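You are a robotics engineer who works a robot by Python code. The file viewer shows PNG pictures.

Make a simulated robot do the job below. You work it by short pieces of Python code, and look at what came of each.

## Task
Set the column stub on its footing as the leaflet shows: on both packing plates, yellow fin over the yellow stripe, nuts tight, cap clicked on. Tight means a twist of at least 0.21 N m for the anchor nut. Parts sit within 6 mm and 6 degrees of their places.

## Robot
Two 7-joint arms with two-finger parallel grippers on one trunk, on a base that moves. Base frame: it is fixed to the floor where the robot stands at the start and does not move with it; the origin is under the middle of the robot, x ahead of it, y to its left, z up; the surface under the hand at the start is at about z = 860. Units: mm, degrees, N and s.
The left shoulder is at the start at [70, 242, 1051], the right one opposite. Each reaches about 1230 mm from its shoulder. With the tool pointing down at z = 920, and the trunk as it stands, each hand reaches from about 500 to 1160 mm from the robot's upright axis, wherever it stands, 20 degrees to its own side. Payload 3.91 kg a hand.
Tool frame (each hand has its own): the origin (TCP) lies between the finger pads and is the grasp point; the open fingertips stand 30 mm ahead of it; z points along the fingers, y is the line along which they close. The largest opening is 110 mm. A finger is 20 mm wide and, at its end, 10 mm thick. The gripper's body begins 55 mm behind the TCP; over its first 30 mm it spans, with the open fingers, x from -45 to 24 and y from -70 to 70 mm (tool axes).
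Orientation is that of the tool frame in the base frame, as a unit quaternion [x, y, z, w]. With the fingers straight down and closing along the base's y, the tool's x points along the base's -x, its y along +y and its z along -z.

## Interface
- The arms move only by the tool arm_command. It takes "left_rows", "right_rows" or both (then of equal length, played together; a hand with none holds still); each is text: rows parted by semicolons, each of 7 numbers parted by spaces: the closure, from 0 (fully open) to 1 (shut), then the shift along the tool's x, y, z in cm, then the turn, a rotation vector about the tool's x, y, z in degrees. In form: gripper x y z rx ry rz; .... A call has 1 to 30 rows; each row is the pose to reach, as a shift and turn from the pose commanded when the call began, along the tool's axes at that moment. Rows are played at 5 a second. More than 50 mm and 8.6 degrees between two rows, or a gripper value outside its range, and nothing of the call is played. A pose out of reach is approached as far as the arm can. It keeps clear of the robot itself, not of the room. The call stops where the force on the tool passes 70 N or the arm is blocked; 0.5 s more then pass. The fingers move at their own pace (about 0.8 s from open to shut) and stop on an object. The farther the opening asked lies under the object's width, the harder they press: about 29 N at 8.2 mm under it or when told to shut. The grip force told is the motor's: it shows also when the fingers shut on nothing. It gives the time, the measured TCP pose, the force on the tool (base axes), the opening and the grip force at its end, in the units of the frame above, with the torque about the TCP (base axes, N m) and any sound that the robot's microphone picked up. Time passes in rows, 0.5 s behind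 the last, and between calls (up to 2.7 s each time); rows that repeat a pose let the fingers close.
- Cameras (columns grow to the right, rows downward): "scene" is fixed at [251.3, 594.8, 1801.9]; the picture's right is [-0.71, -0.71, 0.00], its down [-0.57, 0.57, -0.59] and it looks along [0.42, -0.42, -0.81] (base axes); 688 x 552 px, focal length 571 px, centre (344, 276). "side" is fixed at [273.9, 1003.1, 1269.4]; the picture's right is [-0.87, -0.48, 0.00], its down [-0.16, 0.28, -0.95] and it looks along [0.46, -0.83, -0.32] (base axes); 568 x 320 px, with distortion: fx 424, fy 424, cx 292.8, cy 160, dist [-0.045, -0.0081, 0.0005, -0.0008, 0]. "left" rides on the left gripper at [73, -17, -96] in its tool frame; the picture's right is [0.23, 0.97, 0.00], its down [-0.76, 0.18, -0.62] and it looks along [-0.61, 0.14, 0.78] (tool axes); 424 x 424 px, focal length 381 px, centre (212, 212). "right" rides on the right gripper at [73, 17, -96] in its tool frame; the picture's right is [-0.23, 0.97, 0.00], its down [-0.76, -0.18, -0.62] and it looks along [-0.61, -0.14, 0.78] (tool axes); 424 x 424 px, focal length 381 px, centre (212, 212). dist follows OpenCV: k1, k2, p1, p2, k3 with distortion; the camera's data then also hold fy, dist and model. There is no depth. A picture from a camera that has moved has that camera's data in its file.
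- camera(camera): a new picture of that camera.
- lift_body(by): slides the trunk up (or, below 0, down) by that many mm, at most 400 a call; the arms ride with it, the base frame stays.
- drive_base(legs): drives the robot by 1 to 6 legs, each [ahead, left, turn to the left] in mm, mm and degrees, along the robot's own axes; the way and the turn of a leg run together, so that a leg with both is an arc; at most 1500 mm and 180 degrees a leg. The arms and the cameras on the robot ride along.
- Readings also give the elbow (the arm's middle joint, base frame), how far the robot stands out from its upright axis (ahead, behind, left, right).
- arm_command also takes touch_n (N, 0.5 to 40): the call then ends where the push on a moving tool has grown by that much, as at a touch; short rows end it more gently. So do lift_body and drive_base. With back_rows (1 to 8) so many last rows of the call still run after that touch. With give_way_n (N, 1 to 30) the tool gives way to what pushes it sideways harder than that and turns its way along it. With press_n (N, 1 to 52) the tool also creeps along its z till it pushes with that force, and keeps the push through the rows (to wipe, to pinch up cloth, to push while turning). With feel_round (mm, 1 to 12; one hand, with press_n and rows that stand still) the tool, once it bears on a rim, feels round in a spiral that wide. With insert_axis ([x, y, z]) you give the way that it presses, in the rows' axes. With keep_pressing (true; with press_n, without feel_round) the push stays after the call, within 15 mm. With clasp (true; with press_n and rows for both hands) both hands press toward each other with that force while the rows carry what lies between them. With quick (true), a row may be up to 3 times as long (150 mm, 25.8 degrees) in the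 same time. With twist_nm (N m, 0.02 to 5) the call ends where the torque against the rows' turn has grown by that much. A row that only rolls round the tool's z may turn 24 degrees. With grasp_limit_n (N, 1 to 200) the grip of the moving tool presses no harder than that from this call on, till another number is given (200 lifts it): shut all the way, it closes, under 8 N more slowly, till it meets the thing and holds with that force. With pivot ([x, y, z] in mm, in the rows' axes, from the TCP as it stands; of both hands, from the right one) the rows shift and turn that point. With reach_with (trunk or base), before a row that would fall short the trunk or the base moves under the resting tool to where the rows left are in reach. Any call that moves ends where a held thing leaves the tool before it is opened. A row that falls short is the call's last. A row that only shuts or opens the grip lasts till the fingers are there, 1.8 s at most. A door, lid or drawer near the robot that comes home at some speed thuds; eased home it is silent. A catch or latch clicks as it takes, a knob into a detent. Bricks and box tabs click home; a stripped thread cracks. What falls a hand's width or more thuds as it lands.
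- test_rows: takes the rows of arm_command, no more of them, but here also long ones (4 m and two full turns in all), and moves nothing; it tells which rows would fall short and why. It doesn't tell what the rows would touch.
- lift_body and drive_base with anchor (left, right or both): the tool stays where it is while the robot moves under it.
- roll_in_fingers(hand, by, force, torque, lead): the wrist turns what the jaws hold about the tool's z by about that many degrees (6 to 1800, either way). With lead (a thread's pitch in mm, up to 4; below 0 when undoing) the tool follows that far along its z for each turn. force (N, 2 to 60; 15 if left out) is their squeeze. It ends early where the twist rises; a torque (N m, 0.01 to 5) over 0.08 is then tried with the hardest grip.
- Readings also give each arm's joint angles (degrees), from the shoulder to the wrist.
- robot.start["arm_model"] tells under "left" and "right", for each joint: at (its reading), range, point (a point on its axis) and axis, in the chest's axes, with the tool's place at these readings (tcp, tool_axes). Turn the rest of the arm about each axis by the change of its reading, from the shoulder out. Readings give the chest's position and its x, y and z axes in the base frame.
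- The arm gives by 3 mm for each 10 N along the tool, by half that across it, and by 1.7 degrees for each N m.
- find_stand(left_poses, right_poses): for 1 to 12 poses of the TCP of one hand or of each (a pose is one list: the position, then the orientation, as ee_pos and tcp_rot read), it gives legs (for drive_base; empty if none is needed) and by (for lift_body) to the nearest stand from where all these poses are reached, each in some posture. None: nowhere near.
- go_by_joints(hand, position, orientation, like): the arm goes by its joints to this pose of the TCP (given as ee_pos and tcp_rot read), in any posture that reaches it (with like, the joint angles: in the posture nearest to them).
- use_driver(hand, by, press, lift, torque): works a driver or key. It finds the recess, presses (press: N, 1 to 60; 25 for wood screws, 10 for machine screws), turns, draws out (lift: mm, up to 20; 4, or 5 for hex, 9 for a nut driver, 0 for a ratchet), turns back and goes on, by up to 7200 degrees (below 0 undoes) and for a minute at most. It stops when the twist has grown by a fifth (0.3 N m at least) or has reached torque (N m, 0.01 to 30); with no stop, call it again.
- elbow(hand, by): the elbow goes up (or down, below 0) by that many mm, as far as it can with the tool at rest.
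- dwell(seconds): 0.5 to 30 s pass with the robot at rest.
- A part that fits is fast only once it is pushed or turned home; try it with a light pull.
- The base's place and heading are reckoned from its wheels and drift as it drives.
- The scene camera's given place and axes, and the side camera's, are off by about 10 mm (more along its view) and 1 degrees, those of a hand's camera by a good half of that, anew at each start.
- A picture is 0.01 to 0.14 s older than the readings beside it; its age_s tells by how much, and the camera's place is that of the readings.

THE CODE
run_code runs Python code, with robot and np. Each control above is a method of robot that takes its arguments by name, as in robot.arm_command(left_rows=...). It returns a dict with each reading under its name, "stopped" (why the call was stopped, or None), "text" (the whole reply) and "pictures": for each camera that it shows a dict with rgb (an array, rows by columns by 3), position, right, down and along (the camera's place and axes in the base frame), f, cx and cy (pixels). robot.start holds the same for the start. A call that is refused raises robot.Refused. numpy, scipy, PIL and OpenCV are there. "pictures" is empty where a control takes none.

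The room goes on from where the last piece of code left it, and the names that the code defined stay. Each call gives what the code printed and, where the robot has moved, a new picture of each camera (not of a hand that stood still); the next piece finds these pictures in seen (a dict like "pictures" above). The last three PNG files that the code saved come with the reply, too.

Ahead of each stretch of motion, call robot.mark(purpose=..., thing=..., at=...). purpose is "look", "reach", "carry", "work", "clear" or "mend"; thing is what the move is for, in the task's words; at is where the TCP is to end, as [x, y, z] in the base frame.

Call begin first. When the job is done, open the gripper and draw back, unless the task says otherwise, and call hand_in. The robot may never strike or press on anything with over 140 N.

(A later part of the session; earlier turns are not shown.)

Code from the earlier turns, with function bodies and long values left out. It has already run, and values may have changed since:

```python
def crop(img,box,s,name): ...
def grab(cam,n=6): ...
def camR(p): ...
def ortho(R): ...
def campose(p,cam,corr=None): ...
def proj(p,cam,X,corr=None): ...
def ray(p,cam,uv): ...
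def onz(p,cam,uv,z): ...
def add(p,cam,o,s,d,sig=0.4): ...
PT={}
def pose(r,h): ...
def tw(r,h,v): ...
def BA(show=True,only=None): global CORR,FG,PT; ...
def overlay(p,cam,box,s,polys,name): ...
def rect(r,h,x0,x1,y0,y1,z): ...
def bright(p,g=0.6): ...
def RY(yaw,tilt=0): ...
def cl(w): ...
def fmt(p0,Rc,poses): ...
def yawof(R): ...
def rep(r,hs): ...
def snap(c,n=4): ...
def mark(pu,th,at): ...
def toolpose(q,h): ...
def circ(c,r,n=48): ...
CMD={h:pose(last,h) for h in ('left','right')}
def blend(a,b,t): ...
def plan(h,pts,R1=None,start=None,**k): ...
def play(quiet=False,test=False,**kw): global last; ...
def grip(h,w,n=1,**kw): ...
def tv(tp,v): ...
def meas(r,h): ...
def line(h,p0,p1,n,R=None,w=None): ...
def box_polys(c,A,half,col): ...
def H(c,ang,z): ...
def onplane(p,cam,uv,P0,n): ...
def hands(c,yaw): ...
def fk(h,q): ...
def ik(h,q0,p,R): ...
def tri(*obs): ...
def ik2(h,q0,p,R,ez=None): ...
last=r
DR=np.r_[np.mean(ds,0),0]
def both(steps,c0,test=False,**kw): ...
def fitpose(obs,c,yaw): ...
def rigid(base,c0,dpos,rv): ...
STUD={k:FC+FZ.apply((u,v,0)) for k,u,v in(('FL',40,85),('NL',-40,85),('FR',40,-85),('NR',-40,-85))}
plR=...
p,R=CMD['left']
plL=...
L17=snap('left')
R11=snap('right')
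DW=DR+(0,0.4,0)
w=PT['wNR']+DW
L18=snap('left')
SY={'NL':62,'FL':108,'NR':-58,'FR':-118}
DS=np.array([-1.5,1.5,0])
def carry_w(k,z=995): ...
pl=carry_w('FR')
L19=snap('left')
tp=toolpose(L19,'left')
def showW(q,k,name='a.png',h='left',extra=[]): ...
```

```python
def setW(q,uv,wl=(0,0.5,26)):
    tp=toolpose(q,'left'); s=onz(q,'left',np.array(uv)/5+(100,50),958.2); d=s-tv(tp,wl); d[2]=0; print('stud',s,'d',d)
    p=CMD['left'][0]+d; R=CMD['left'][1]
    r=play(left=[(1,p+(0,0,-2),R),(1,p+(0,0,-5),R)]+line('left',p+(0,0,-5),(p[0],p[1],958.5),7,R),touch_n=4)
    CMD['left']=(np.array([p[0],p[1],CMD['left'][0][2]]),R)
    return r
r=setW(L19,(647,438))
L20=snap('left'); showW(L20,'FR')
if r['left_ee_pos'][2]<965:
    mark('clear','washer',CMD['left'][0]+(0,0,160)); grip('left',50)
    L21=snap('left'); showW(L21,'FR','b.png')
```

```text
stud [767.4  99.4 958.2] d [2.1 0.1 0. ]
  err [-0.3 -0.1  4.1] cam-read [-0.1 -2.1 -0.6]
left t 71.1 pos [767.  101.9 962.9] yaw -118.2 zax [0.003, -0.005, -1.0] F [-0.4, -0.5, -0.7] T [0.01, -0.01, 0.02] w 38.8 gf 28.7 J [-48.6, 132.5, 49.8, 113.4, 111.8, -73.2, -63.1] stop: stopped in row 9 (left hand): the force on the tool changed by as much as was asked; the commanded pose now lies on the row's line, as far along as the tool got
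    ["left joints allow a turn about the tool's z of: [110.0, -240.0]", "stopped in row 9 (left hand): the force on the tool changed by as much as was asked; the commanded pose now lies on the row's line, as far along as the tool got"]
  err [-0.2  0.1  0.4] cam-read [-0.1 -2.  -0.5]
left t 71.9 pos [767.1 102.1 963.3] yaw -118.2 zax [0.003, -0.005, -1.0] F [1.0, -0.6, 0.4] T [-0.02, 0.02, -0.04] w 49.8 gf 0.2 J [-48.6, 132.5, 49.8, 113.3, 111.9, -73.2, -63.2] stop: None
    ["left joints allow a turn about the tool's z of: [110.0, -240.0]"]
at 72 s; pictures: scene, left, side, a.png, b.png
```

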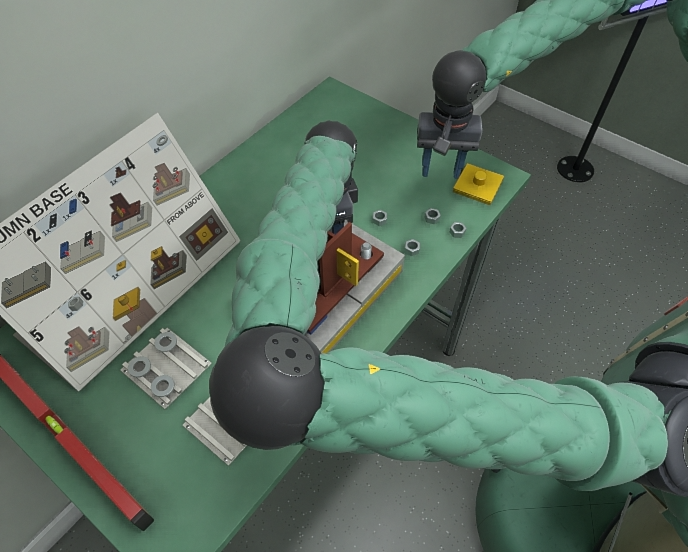

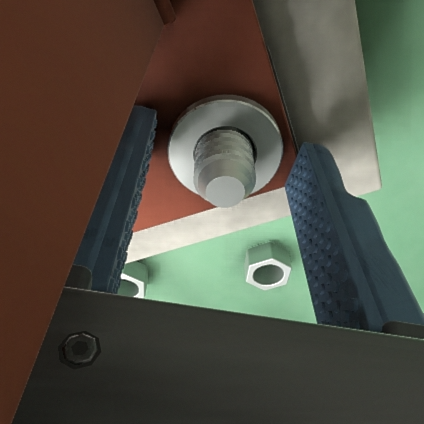

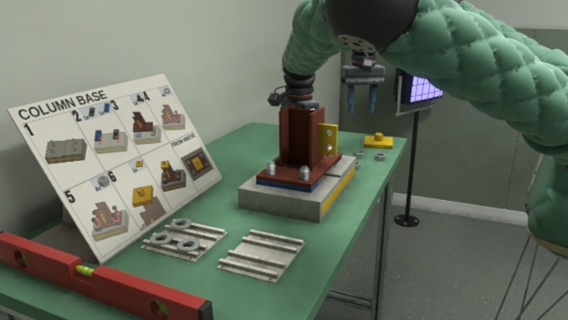

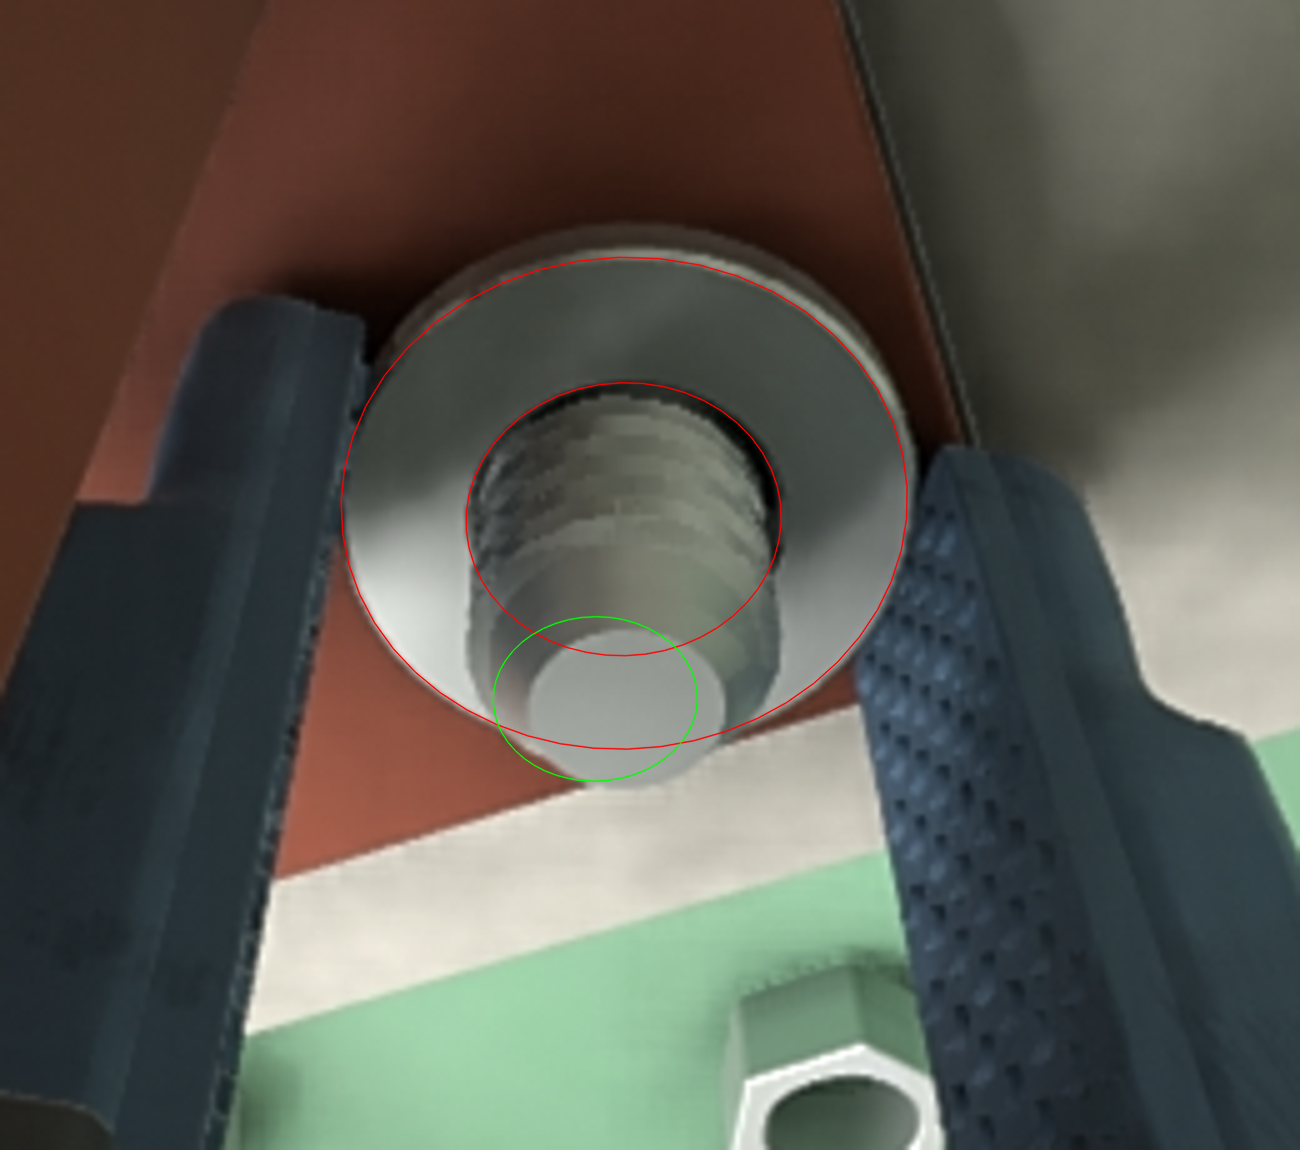

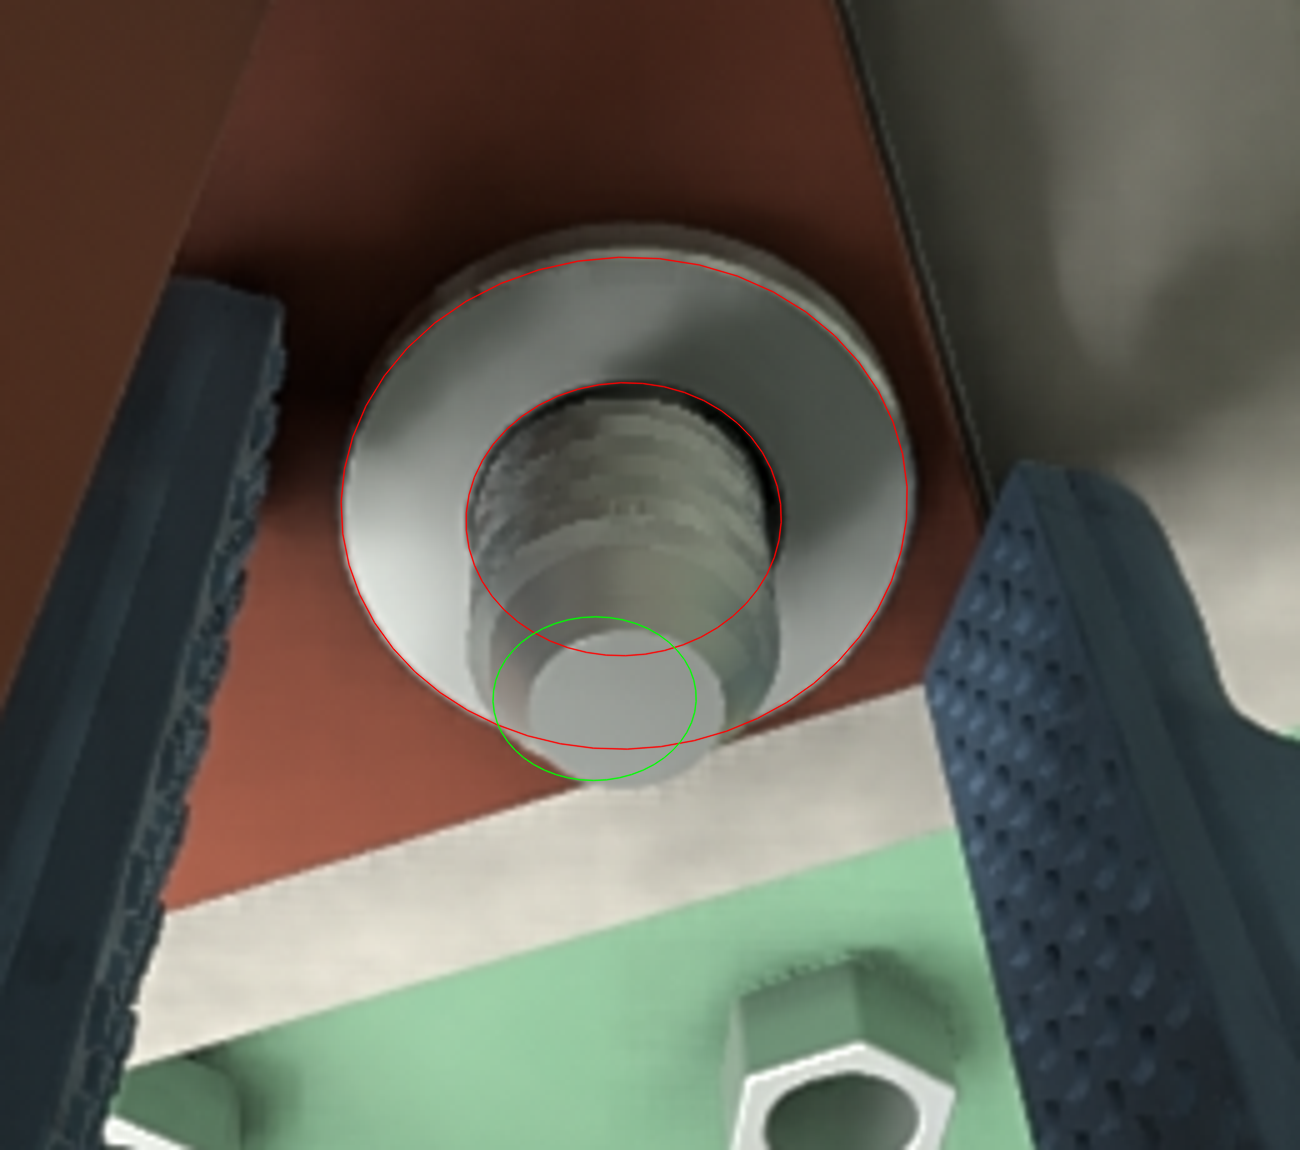

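```python
def fetch_w(k,right):
    p=CMD['left'][0]; w=PT[k]+DW
    if right: pl=plan('left',[(p[0],p[1],1130),(0.5*(p[0]+w[0]),330,1125),(w[0],w[1],975),(w[0],w[1],902)],RY(7),rad=40,rspan=(0.19,0.9),wr=8.2,acc=11)
    else: pl=plan('left',[(p[0],p[1],1075),(w[0],w[1],1020),(w[0],w[1],902)],RY(7),rad=40,rspan=(0.25,0.88),wr=8.2,acc=11)
    play(left=pl,test=True); mark('reach','washer',(w[0],w[1],902)); play(left=pl)
    q=snap('left'); showW(q,'FR'); return q
L22=fetch_w('wFR',True)
```

```text
24 every row is in reach
  err [ 0.3 -0.6  0.7] cam-read [-0.7  0.9 -0.2]
left t 77.1 pos [835.5 465.6 902.8] yaw 6.9 zax [-0.004, -0.002, -1.0] F [-0.1, -0.8, 0.6] T [0.01, -0.01, 0.0] w 49.8 gf 0.0 J [-40.9, 119.8, 25.9, 90.8, 112.7, -71.9, 22.7] stop: None
    ["left joints allow a turn about the tool's z of: [190.0, -170.0]"]
at 77 s; pictures: scene, left, side, a.png
```

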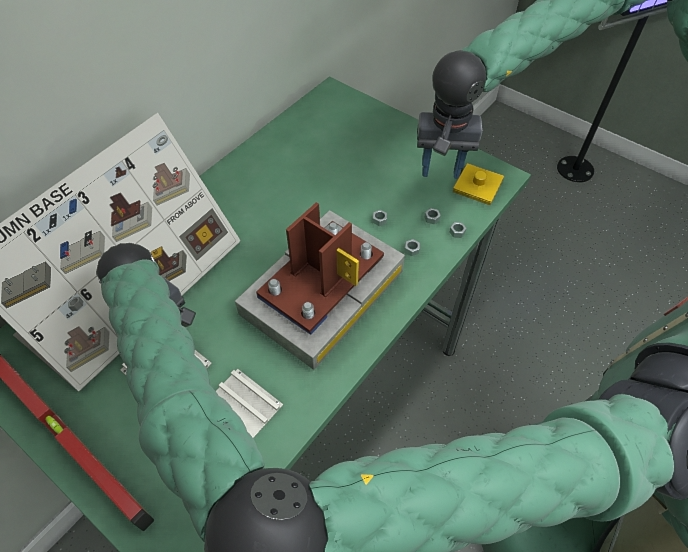

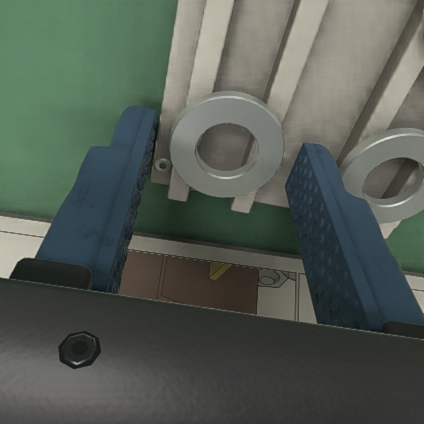

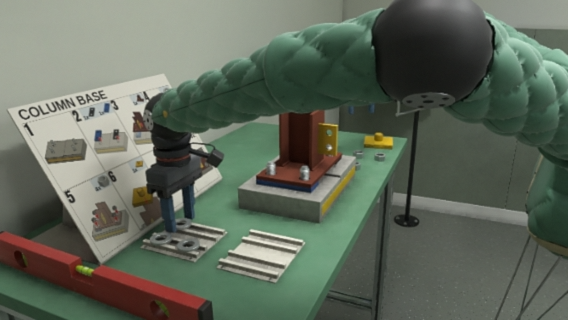

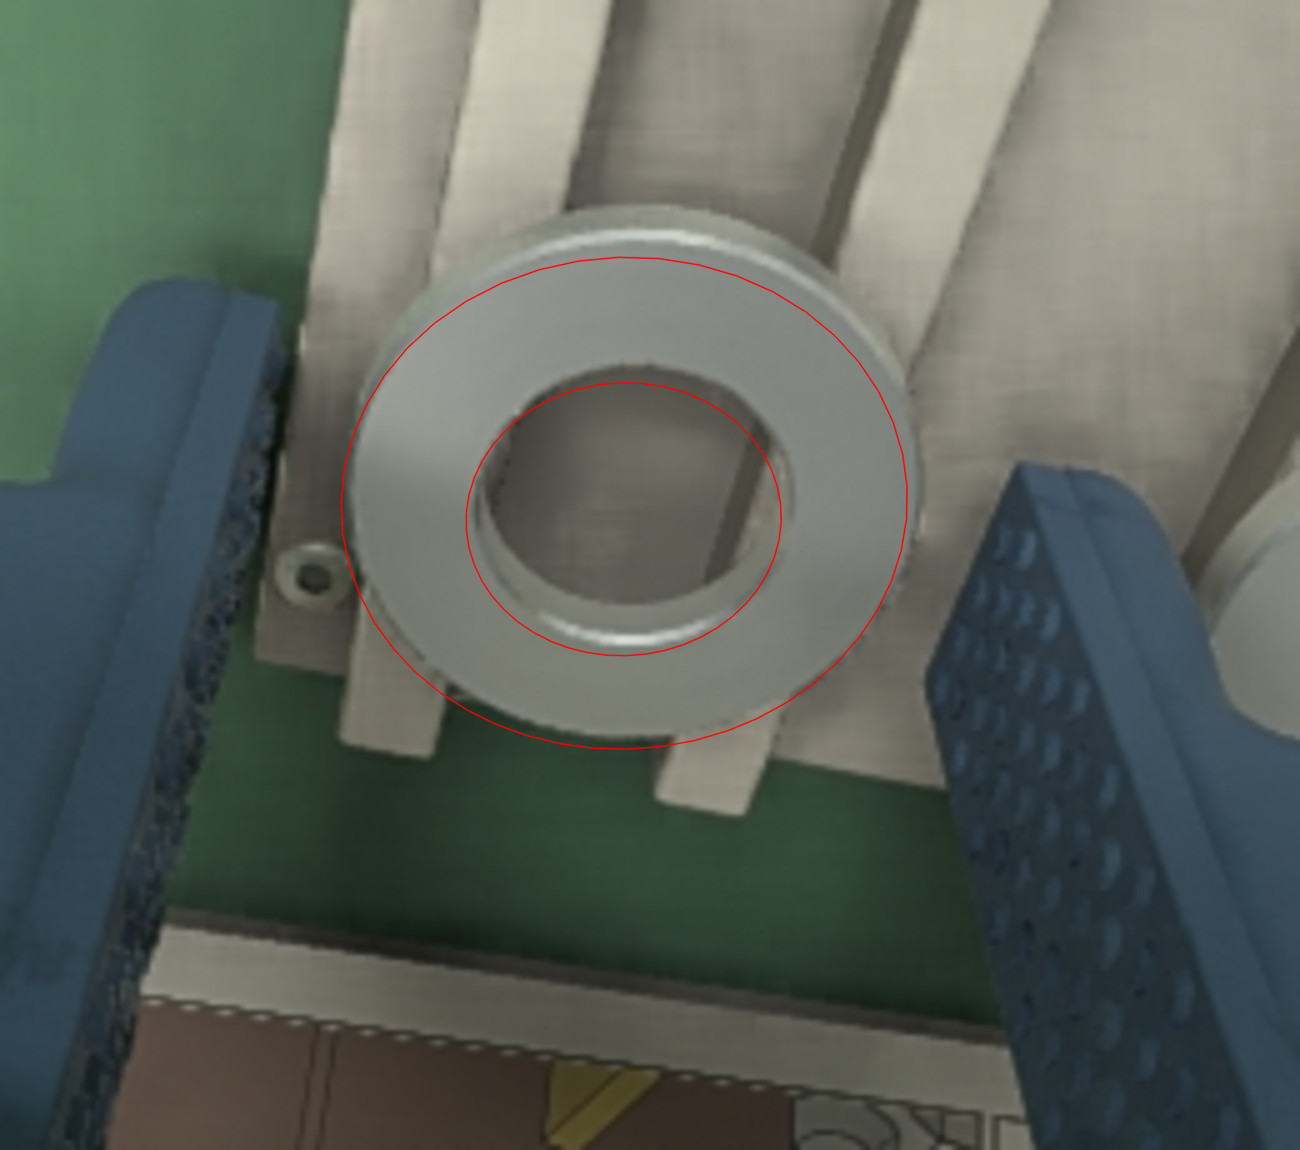

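```python
DS=np.array([-0.5,0.8,0])
def take_w(k,d=(0,0,0)):
    play(left=[(1,CMD['left'][0]+d,CMD['left'][1])])
    assert 37<last['left_gripper_width']<41
    pl=carry_w(k,994); play(left=pl,test=True)
    mark('carry','washer',STUD[k]+DS+(0,0,4)); play(left=pl)
    q=snap('left'); showW(q,k); return q
L23=take_w('NR',(-0.8,0.3,-0.3))
```

```text
err [ 0.1 -0.   0.5] cam-read [ 0.4 -0.7  0.9]
left t 78.1 pos [834.  467.1 901.9] yaw 6.9 zax [-0.002, -0.0, -1.0] F [0.3, -0.4, 0.7] T [0.0, 0.05, 0.0] w 38.8 gf 29.0 J [-40.8, 119.7, 25.8, 90.8, 112.6, -71.9, 22.7] stop: None
    ["left joints allow a turn about the tool's z of: [190.0, -170.0]"]
18 every row is in reach
  err [ 0.1 -0.1  0.2] cam-read [-0.1  0.7 -1. ]
left t 82.2 pos [687.2  90.9 994.7] yaw -57.7 zax [-0.002, -0.004, -1.0] F [0.8, -0.3, -0.8] T [0.0, -0.01, 0.0] w 38.8 gf 29.0 J [-37.2, 132.7, 42.7, 122.8, 116.8, -70.4, 0.5] stop: None
    ["left joints allow a turn about the tool's z of: [180.0, -180.0]"]
at 82 s; pictures: scene, left, side, a.png
```

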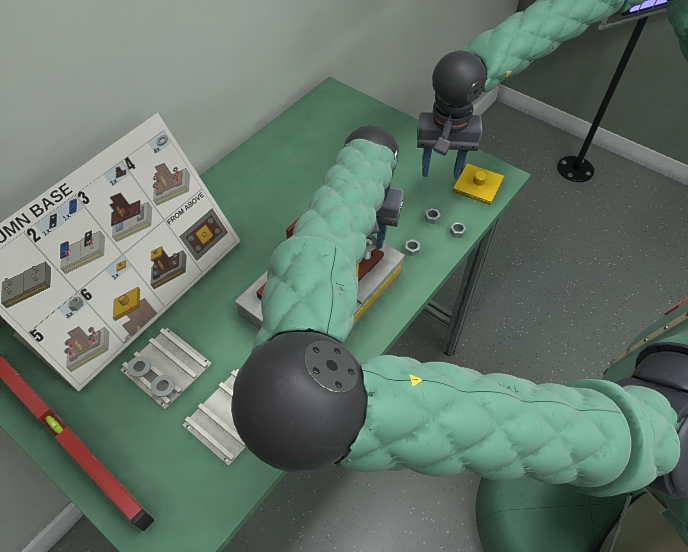

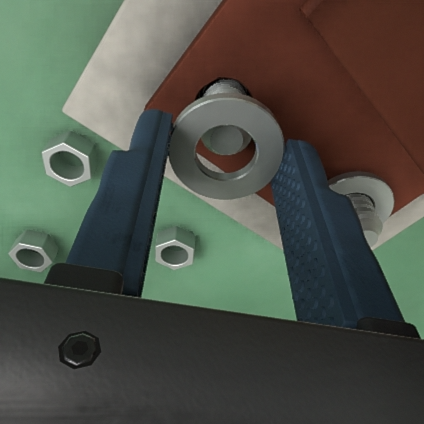

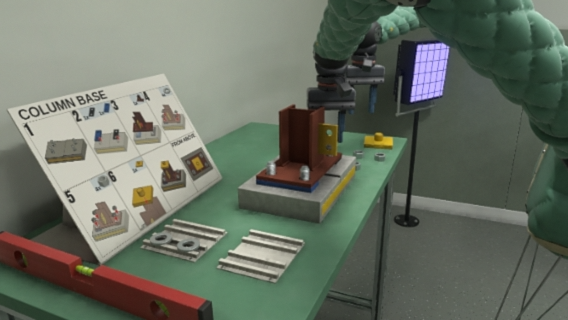

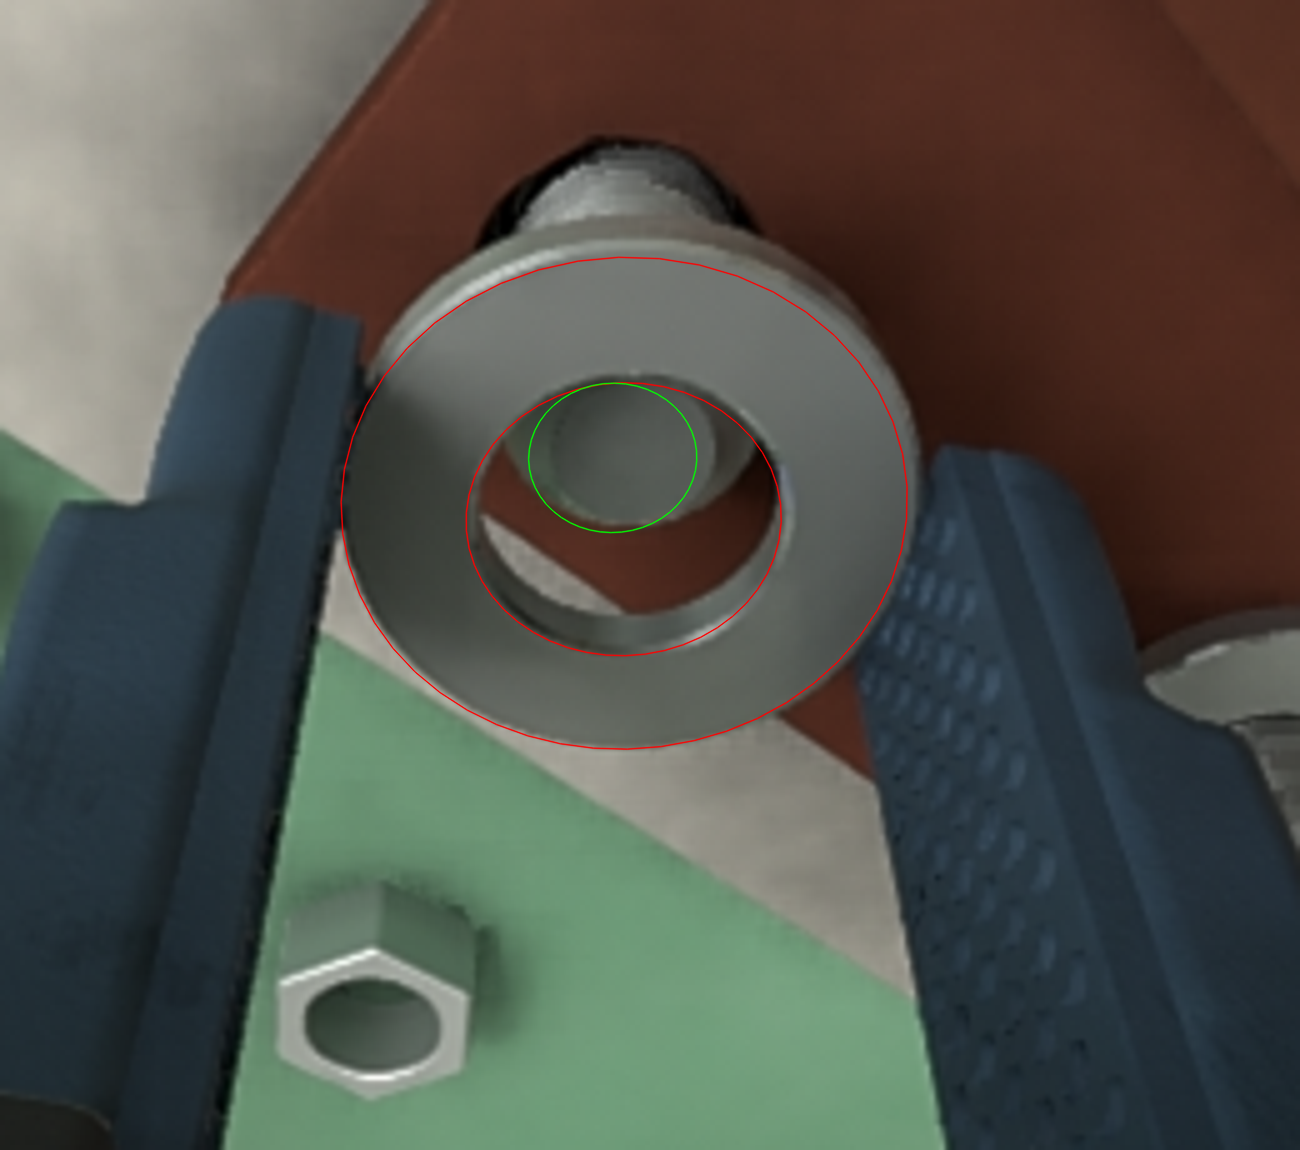

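```python
r=setW(L23,(633,451),(0.8,0.7,25.3))
if r['left_ee_pos'][2]<965:
    mark('clear','washer',CMD['left'][0]+(0,0,160)); grip('left',50)
    L24=snap('left'); showW(L24,'NR','b.png')
    DW=DW+(-0.5,0,0)
    L25=fetch_w('wNL',True)
```

```text
stud [687.6  92.9 958.2] d [0.3 0.3 0. ]
  err [ 0.1 -0.7  3.6] cam-read [ 0.2 -0.7  0.9]
left t 84.7 pos [687.4  91.2 961.6] yaw -57.7 zax [-0.002, -0.004, -1.0] F [-0.2, -0.1, -0.3] T [-0.01, -0.03, 0.03] w 38.8 gf 28.6 J [-39.1, 133.2, 41.3, 123.5, 114.4, -67.6, 1.5] stop: stopped in row 9 (left hand): the force on the tool changed by as much as was asked; the commanded pose now lies on the row's line, as far along as the tool got
    ["left joints allow a turn about the tool's z of: [180.0, -180.0]", "stopped in row 9 (left hand): the force on the tool changed by as much as was asked; the commanded pose now lies on the row's line, as far along as the tool got"]
  err [0.6 0.1 0.1] cam-read [-0.3 -0.2 -0.4]
left t 85.5 pos [688.2  91.8 962.3] yaw -57.6 zax [0.001, 0.002, -1.0] F [0.4, -0.4, 1.3] T [-0.03, 0.0, 0.0] w 49.7 gf 0.2 J [-39.0, 133.1, 41.1, 123.7, 114.0, -67.5, 1.8] stop: None
    ["left joints allow a turn about the tool's z of: [180.0, -180.0]"]
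20 every row is in reach
  err [-0.7 -0.2 -1.2] cam-read [0.4 0.2 2. ]
left t 90.0 pos [763.8 520.7 899.8] yaw 7.1 zax [0.002, 0.0, -1.0] F [-0.2, 0.1, 0.0] T [0.03, -0.02, 0.03] w 50.0 gf 0.0 J [-30.0, 109.2, 20.4, 96.4, 105.2, -77.1, 22.1] stop: None
    ["left joints allow a turn about the tool's z of: [190.0, -180.0]"]
at 90 s; pictures: scene, left, side, b.png, a.png
```

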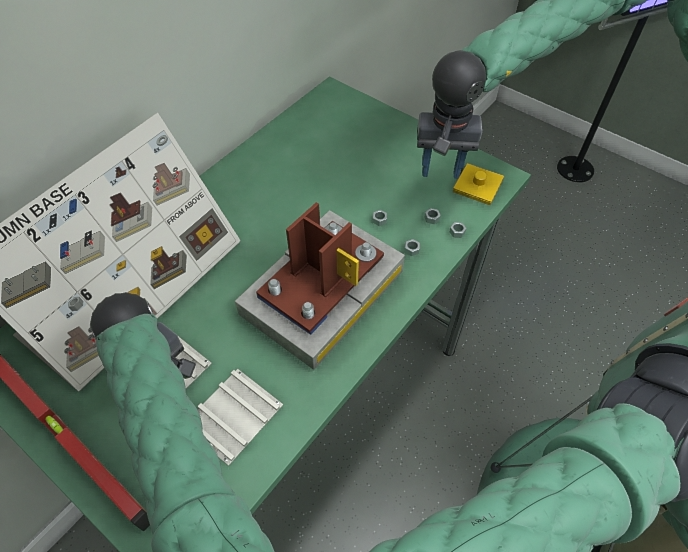

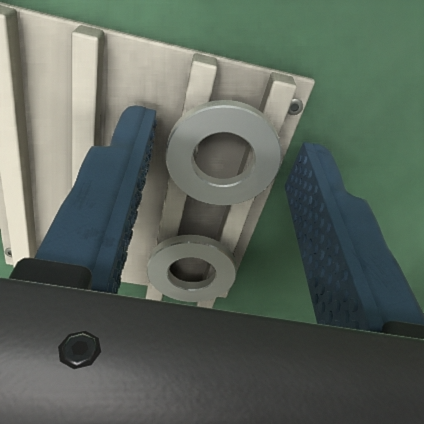

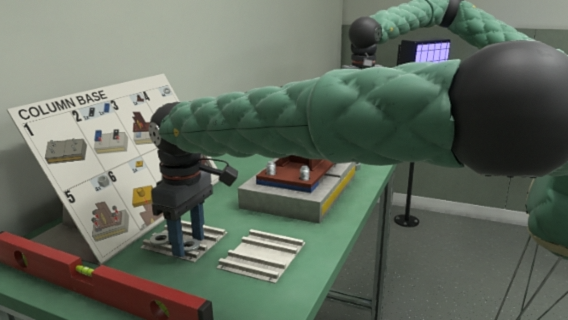

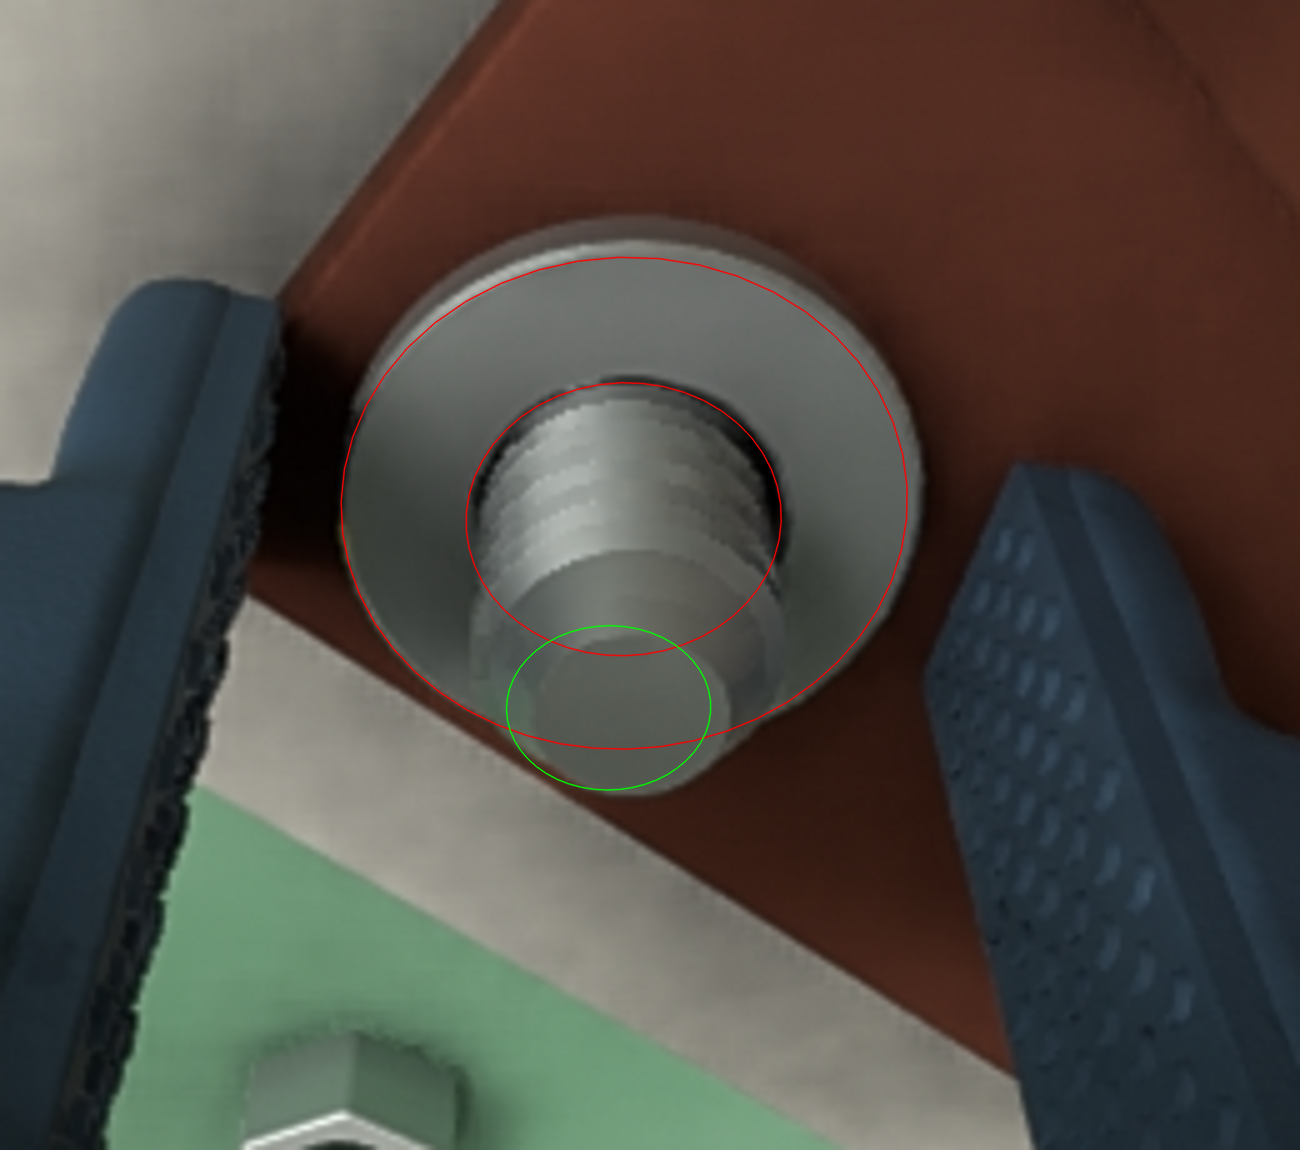

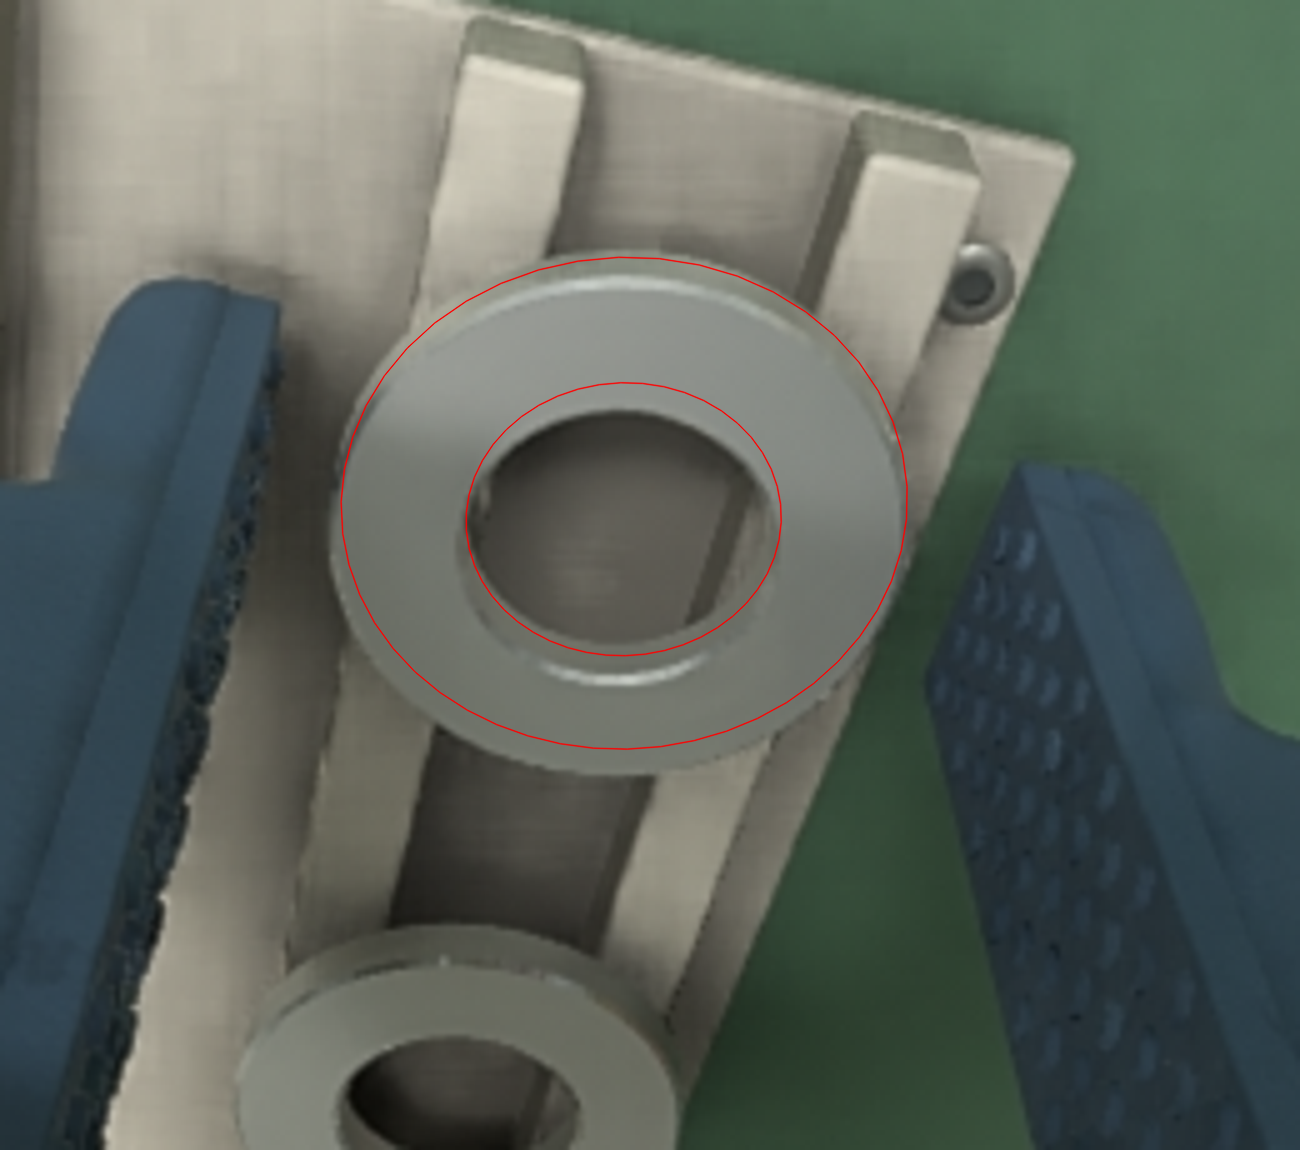

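```python
DW=DW+(0.6,0,0); DS=np.array([-0.5,1.3,0])
L26=take_w('FL',(1.2,-0.2,0.5))
```

```text
err [ 0.3 -0.3  0.4] cam-read [-0.2  0.5  1.1]
left t 90.9 pos [766.2 520.2 902.1] yaw 7.1 zax [0.0, -0.002, -1.0] F [0.1, 0.6, 0.3] T [-0.03, 0.0, 0.01] w 38.8 gf 29.0 J [-30.4, 109.6, 20.6, 96.1, 105.7, -77.0, 21.8] stop: None
    ["left joints allow a turn about the tool's z of: [190.0, -180.0]"]
20 every row is in reach
  err [-0.6  1.4  0.1] cam-read [-0.  -1.5 -0.7]
left t 95.4 pos [746.9 271.8 994.4] yaw 108.0 zax [-0.003, 0.002, -1.0] F [0.6, -0.3, -0.5] T [-0.02, 0.06, -0.01] w 38.8 gf 29.3 J [-24.7, 131.8, 18.4, 111.9, 122.1, -66.5, 141.0] stop: None
    ["left joints allow a turn about the tool's z of: [320.0, -40.0]"]
at 95 s; pictures: scene, left, side, a.png
```

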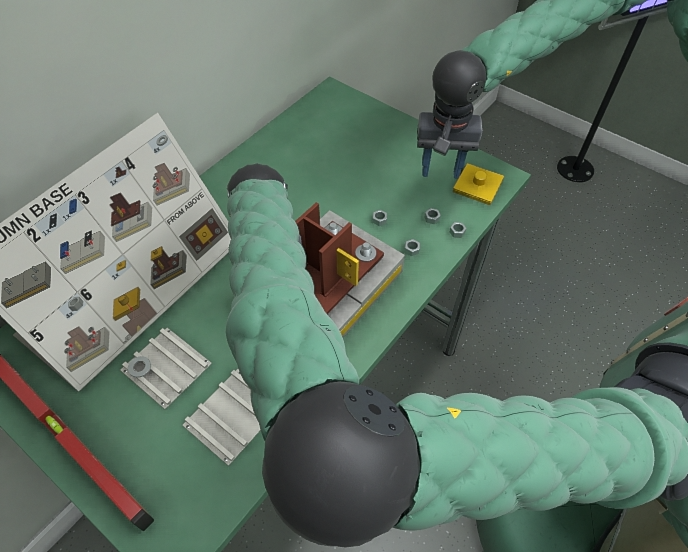

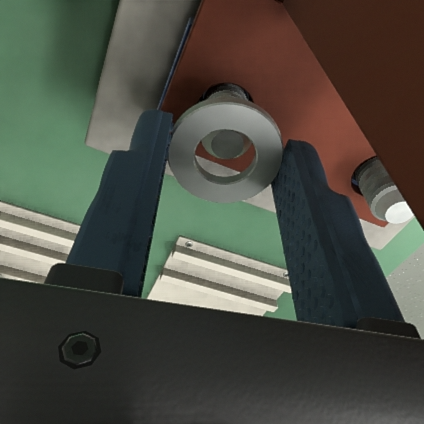

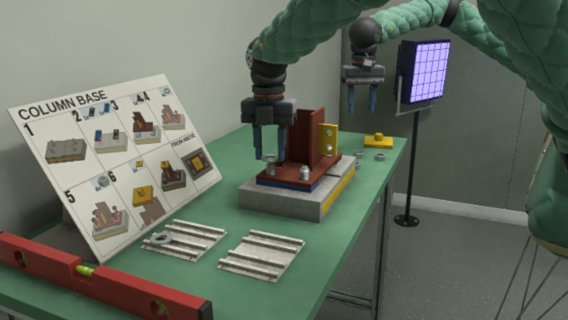

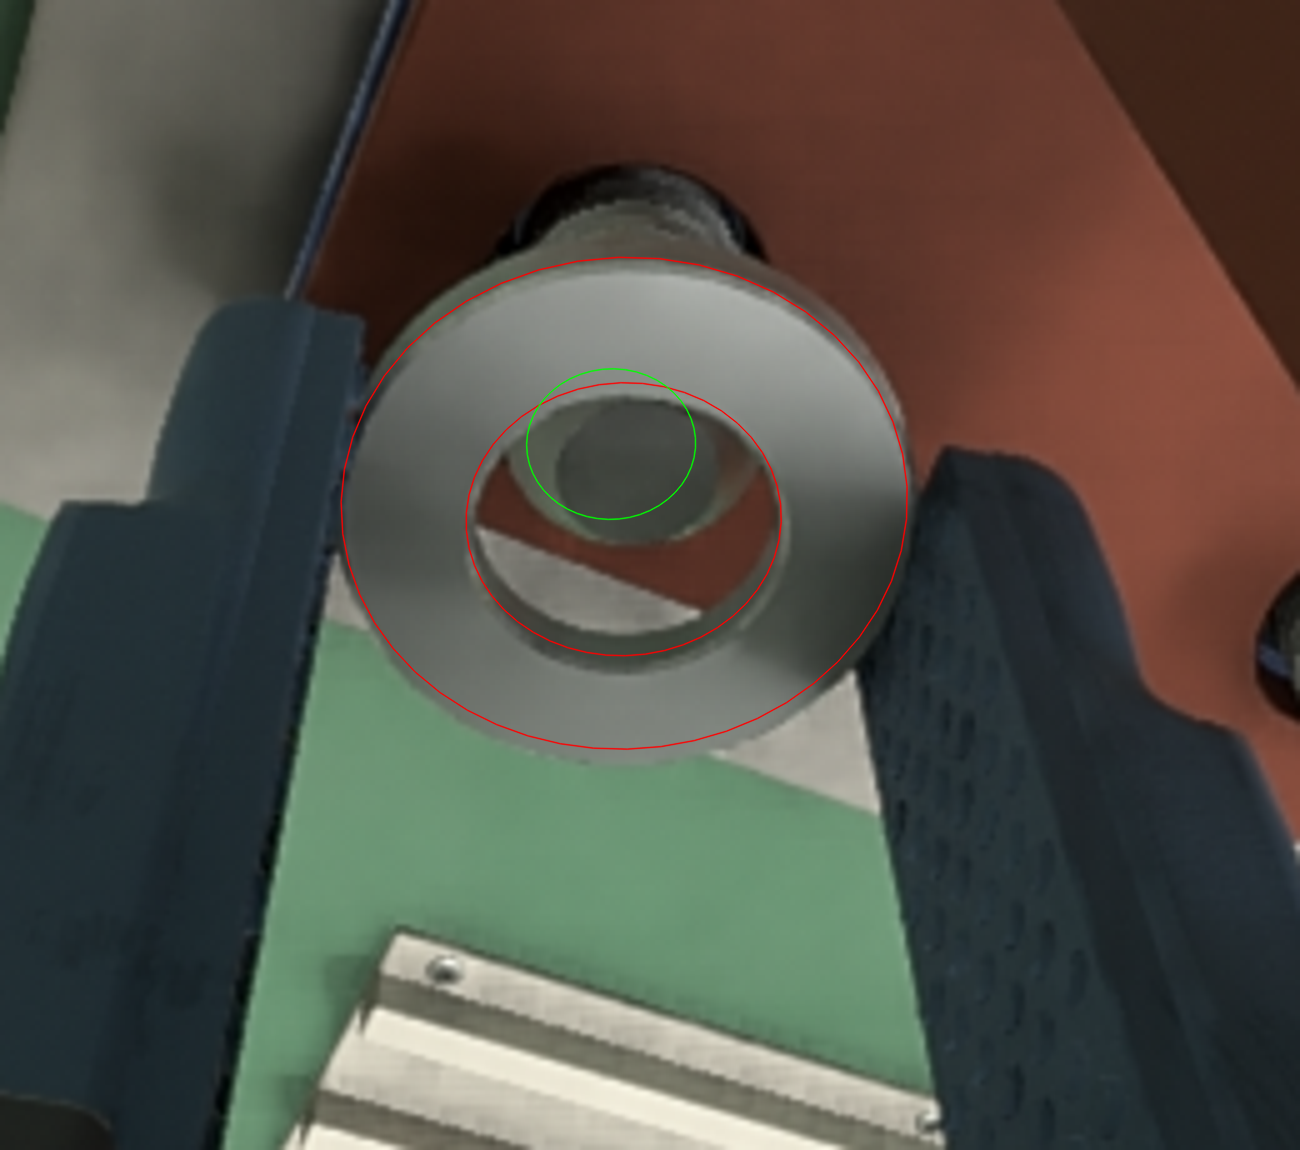

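```python
r=setW(L26,(636,471),(-0.8,0.7,25.3))
if r['left_ee_pos'][2]<965:
    mark('clear','washer',CMD['left'][0]+(0,0,110)); grip('left',50)
    L27=snap('left'); showW(L27,'FL','b.png')
    L28=fetch_w('wFL',False)
```

```text
stud [744.8 270.5 958.2] d [-1.1 -0.4  0. ]
  err [-0.8  0.4  4.1] cam-read [ 0.8 -1.4  0.3]
left t 97.9 pos [745.1 270.7 962.5] yaw 108.0 zax [-0.003, 0.002, -1.0] F [-0.3, 1.3, -0.1] T [0.05, -0.01, -0.01] w 38.8 gf 28.5 J [-26.7, 131.8, 17.6, 112.9, 120.4, -63.7, 142.2] stop: stopped in row 9 (left hand): the force on the tool changed by as much as was asked; the commanded pose now lies on the row's line, as far along as the tool got
    ["left joints allow a turn about the tool's z of: [320.0, -40.0]", "stopped in row 9 (left hand): the force on the tool changed by as much as was asked; the commanded pose now lies on the row's line, as far along as the tool got"]
  err [-0.5 -2.  -0.3] cam-read [-1.3  0.1  0.4]
left t 98.4 pos [746.4 267.6 962.1] yaw 108.0 zax [-0.006, 0.002, -1.0] F [-0.7, 0.6, -0.8] T [0.01, 0.02, 0.02] w 49.9 gf 0.2 J [-26.8, 131.8, 17.7, 113.0, 120.4, -63.7, 142.1] stop: None
    ["left joints allow a turn about the tool's z of: [320.0, -40.0]"]
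22 every row is in reach
  err [0.7 1.8 0.3] cam-read [-1.1  1.7 -0.7]
left t 103.3 pos [827.3 529.4 902.7] yaw 6.9 zax [0.004, -0.002, -1.0] F [0.8, 0.2, 0.4] T [-0.03, -0.01, -0.01] w 49.9 gf 0.1 J [-40.6, 115.4, 26.8, 86.9, 110.4, -74.6, 17.4] stop: None
    ["left joints allow a turn about the tool's z of: [190.0, -180.0]"]
at 103 s; pictures: scene, left, side, b.png, a.png
```

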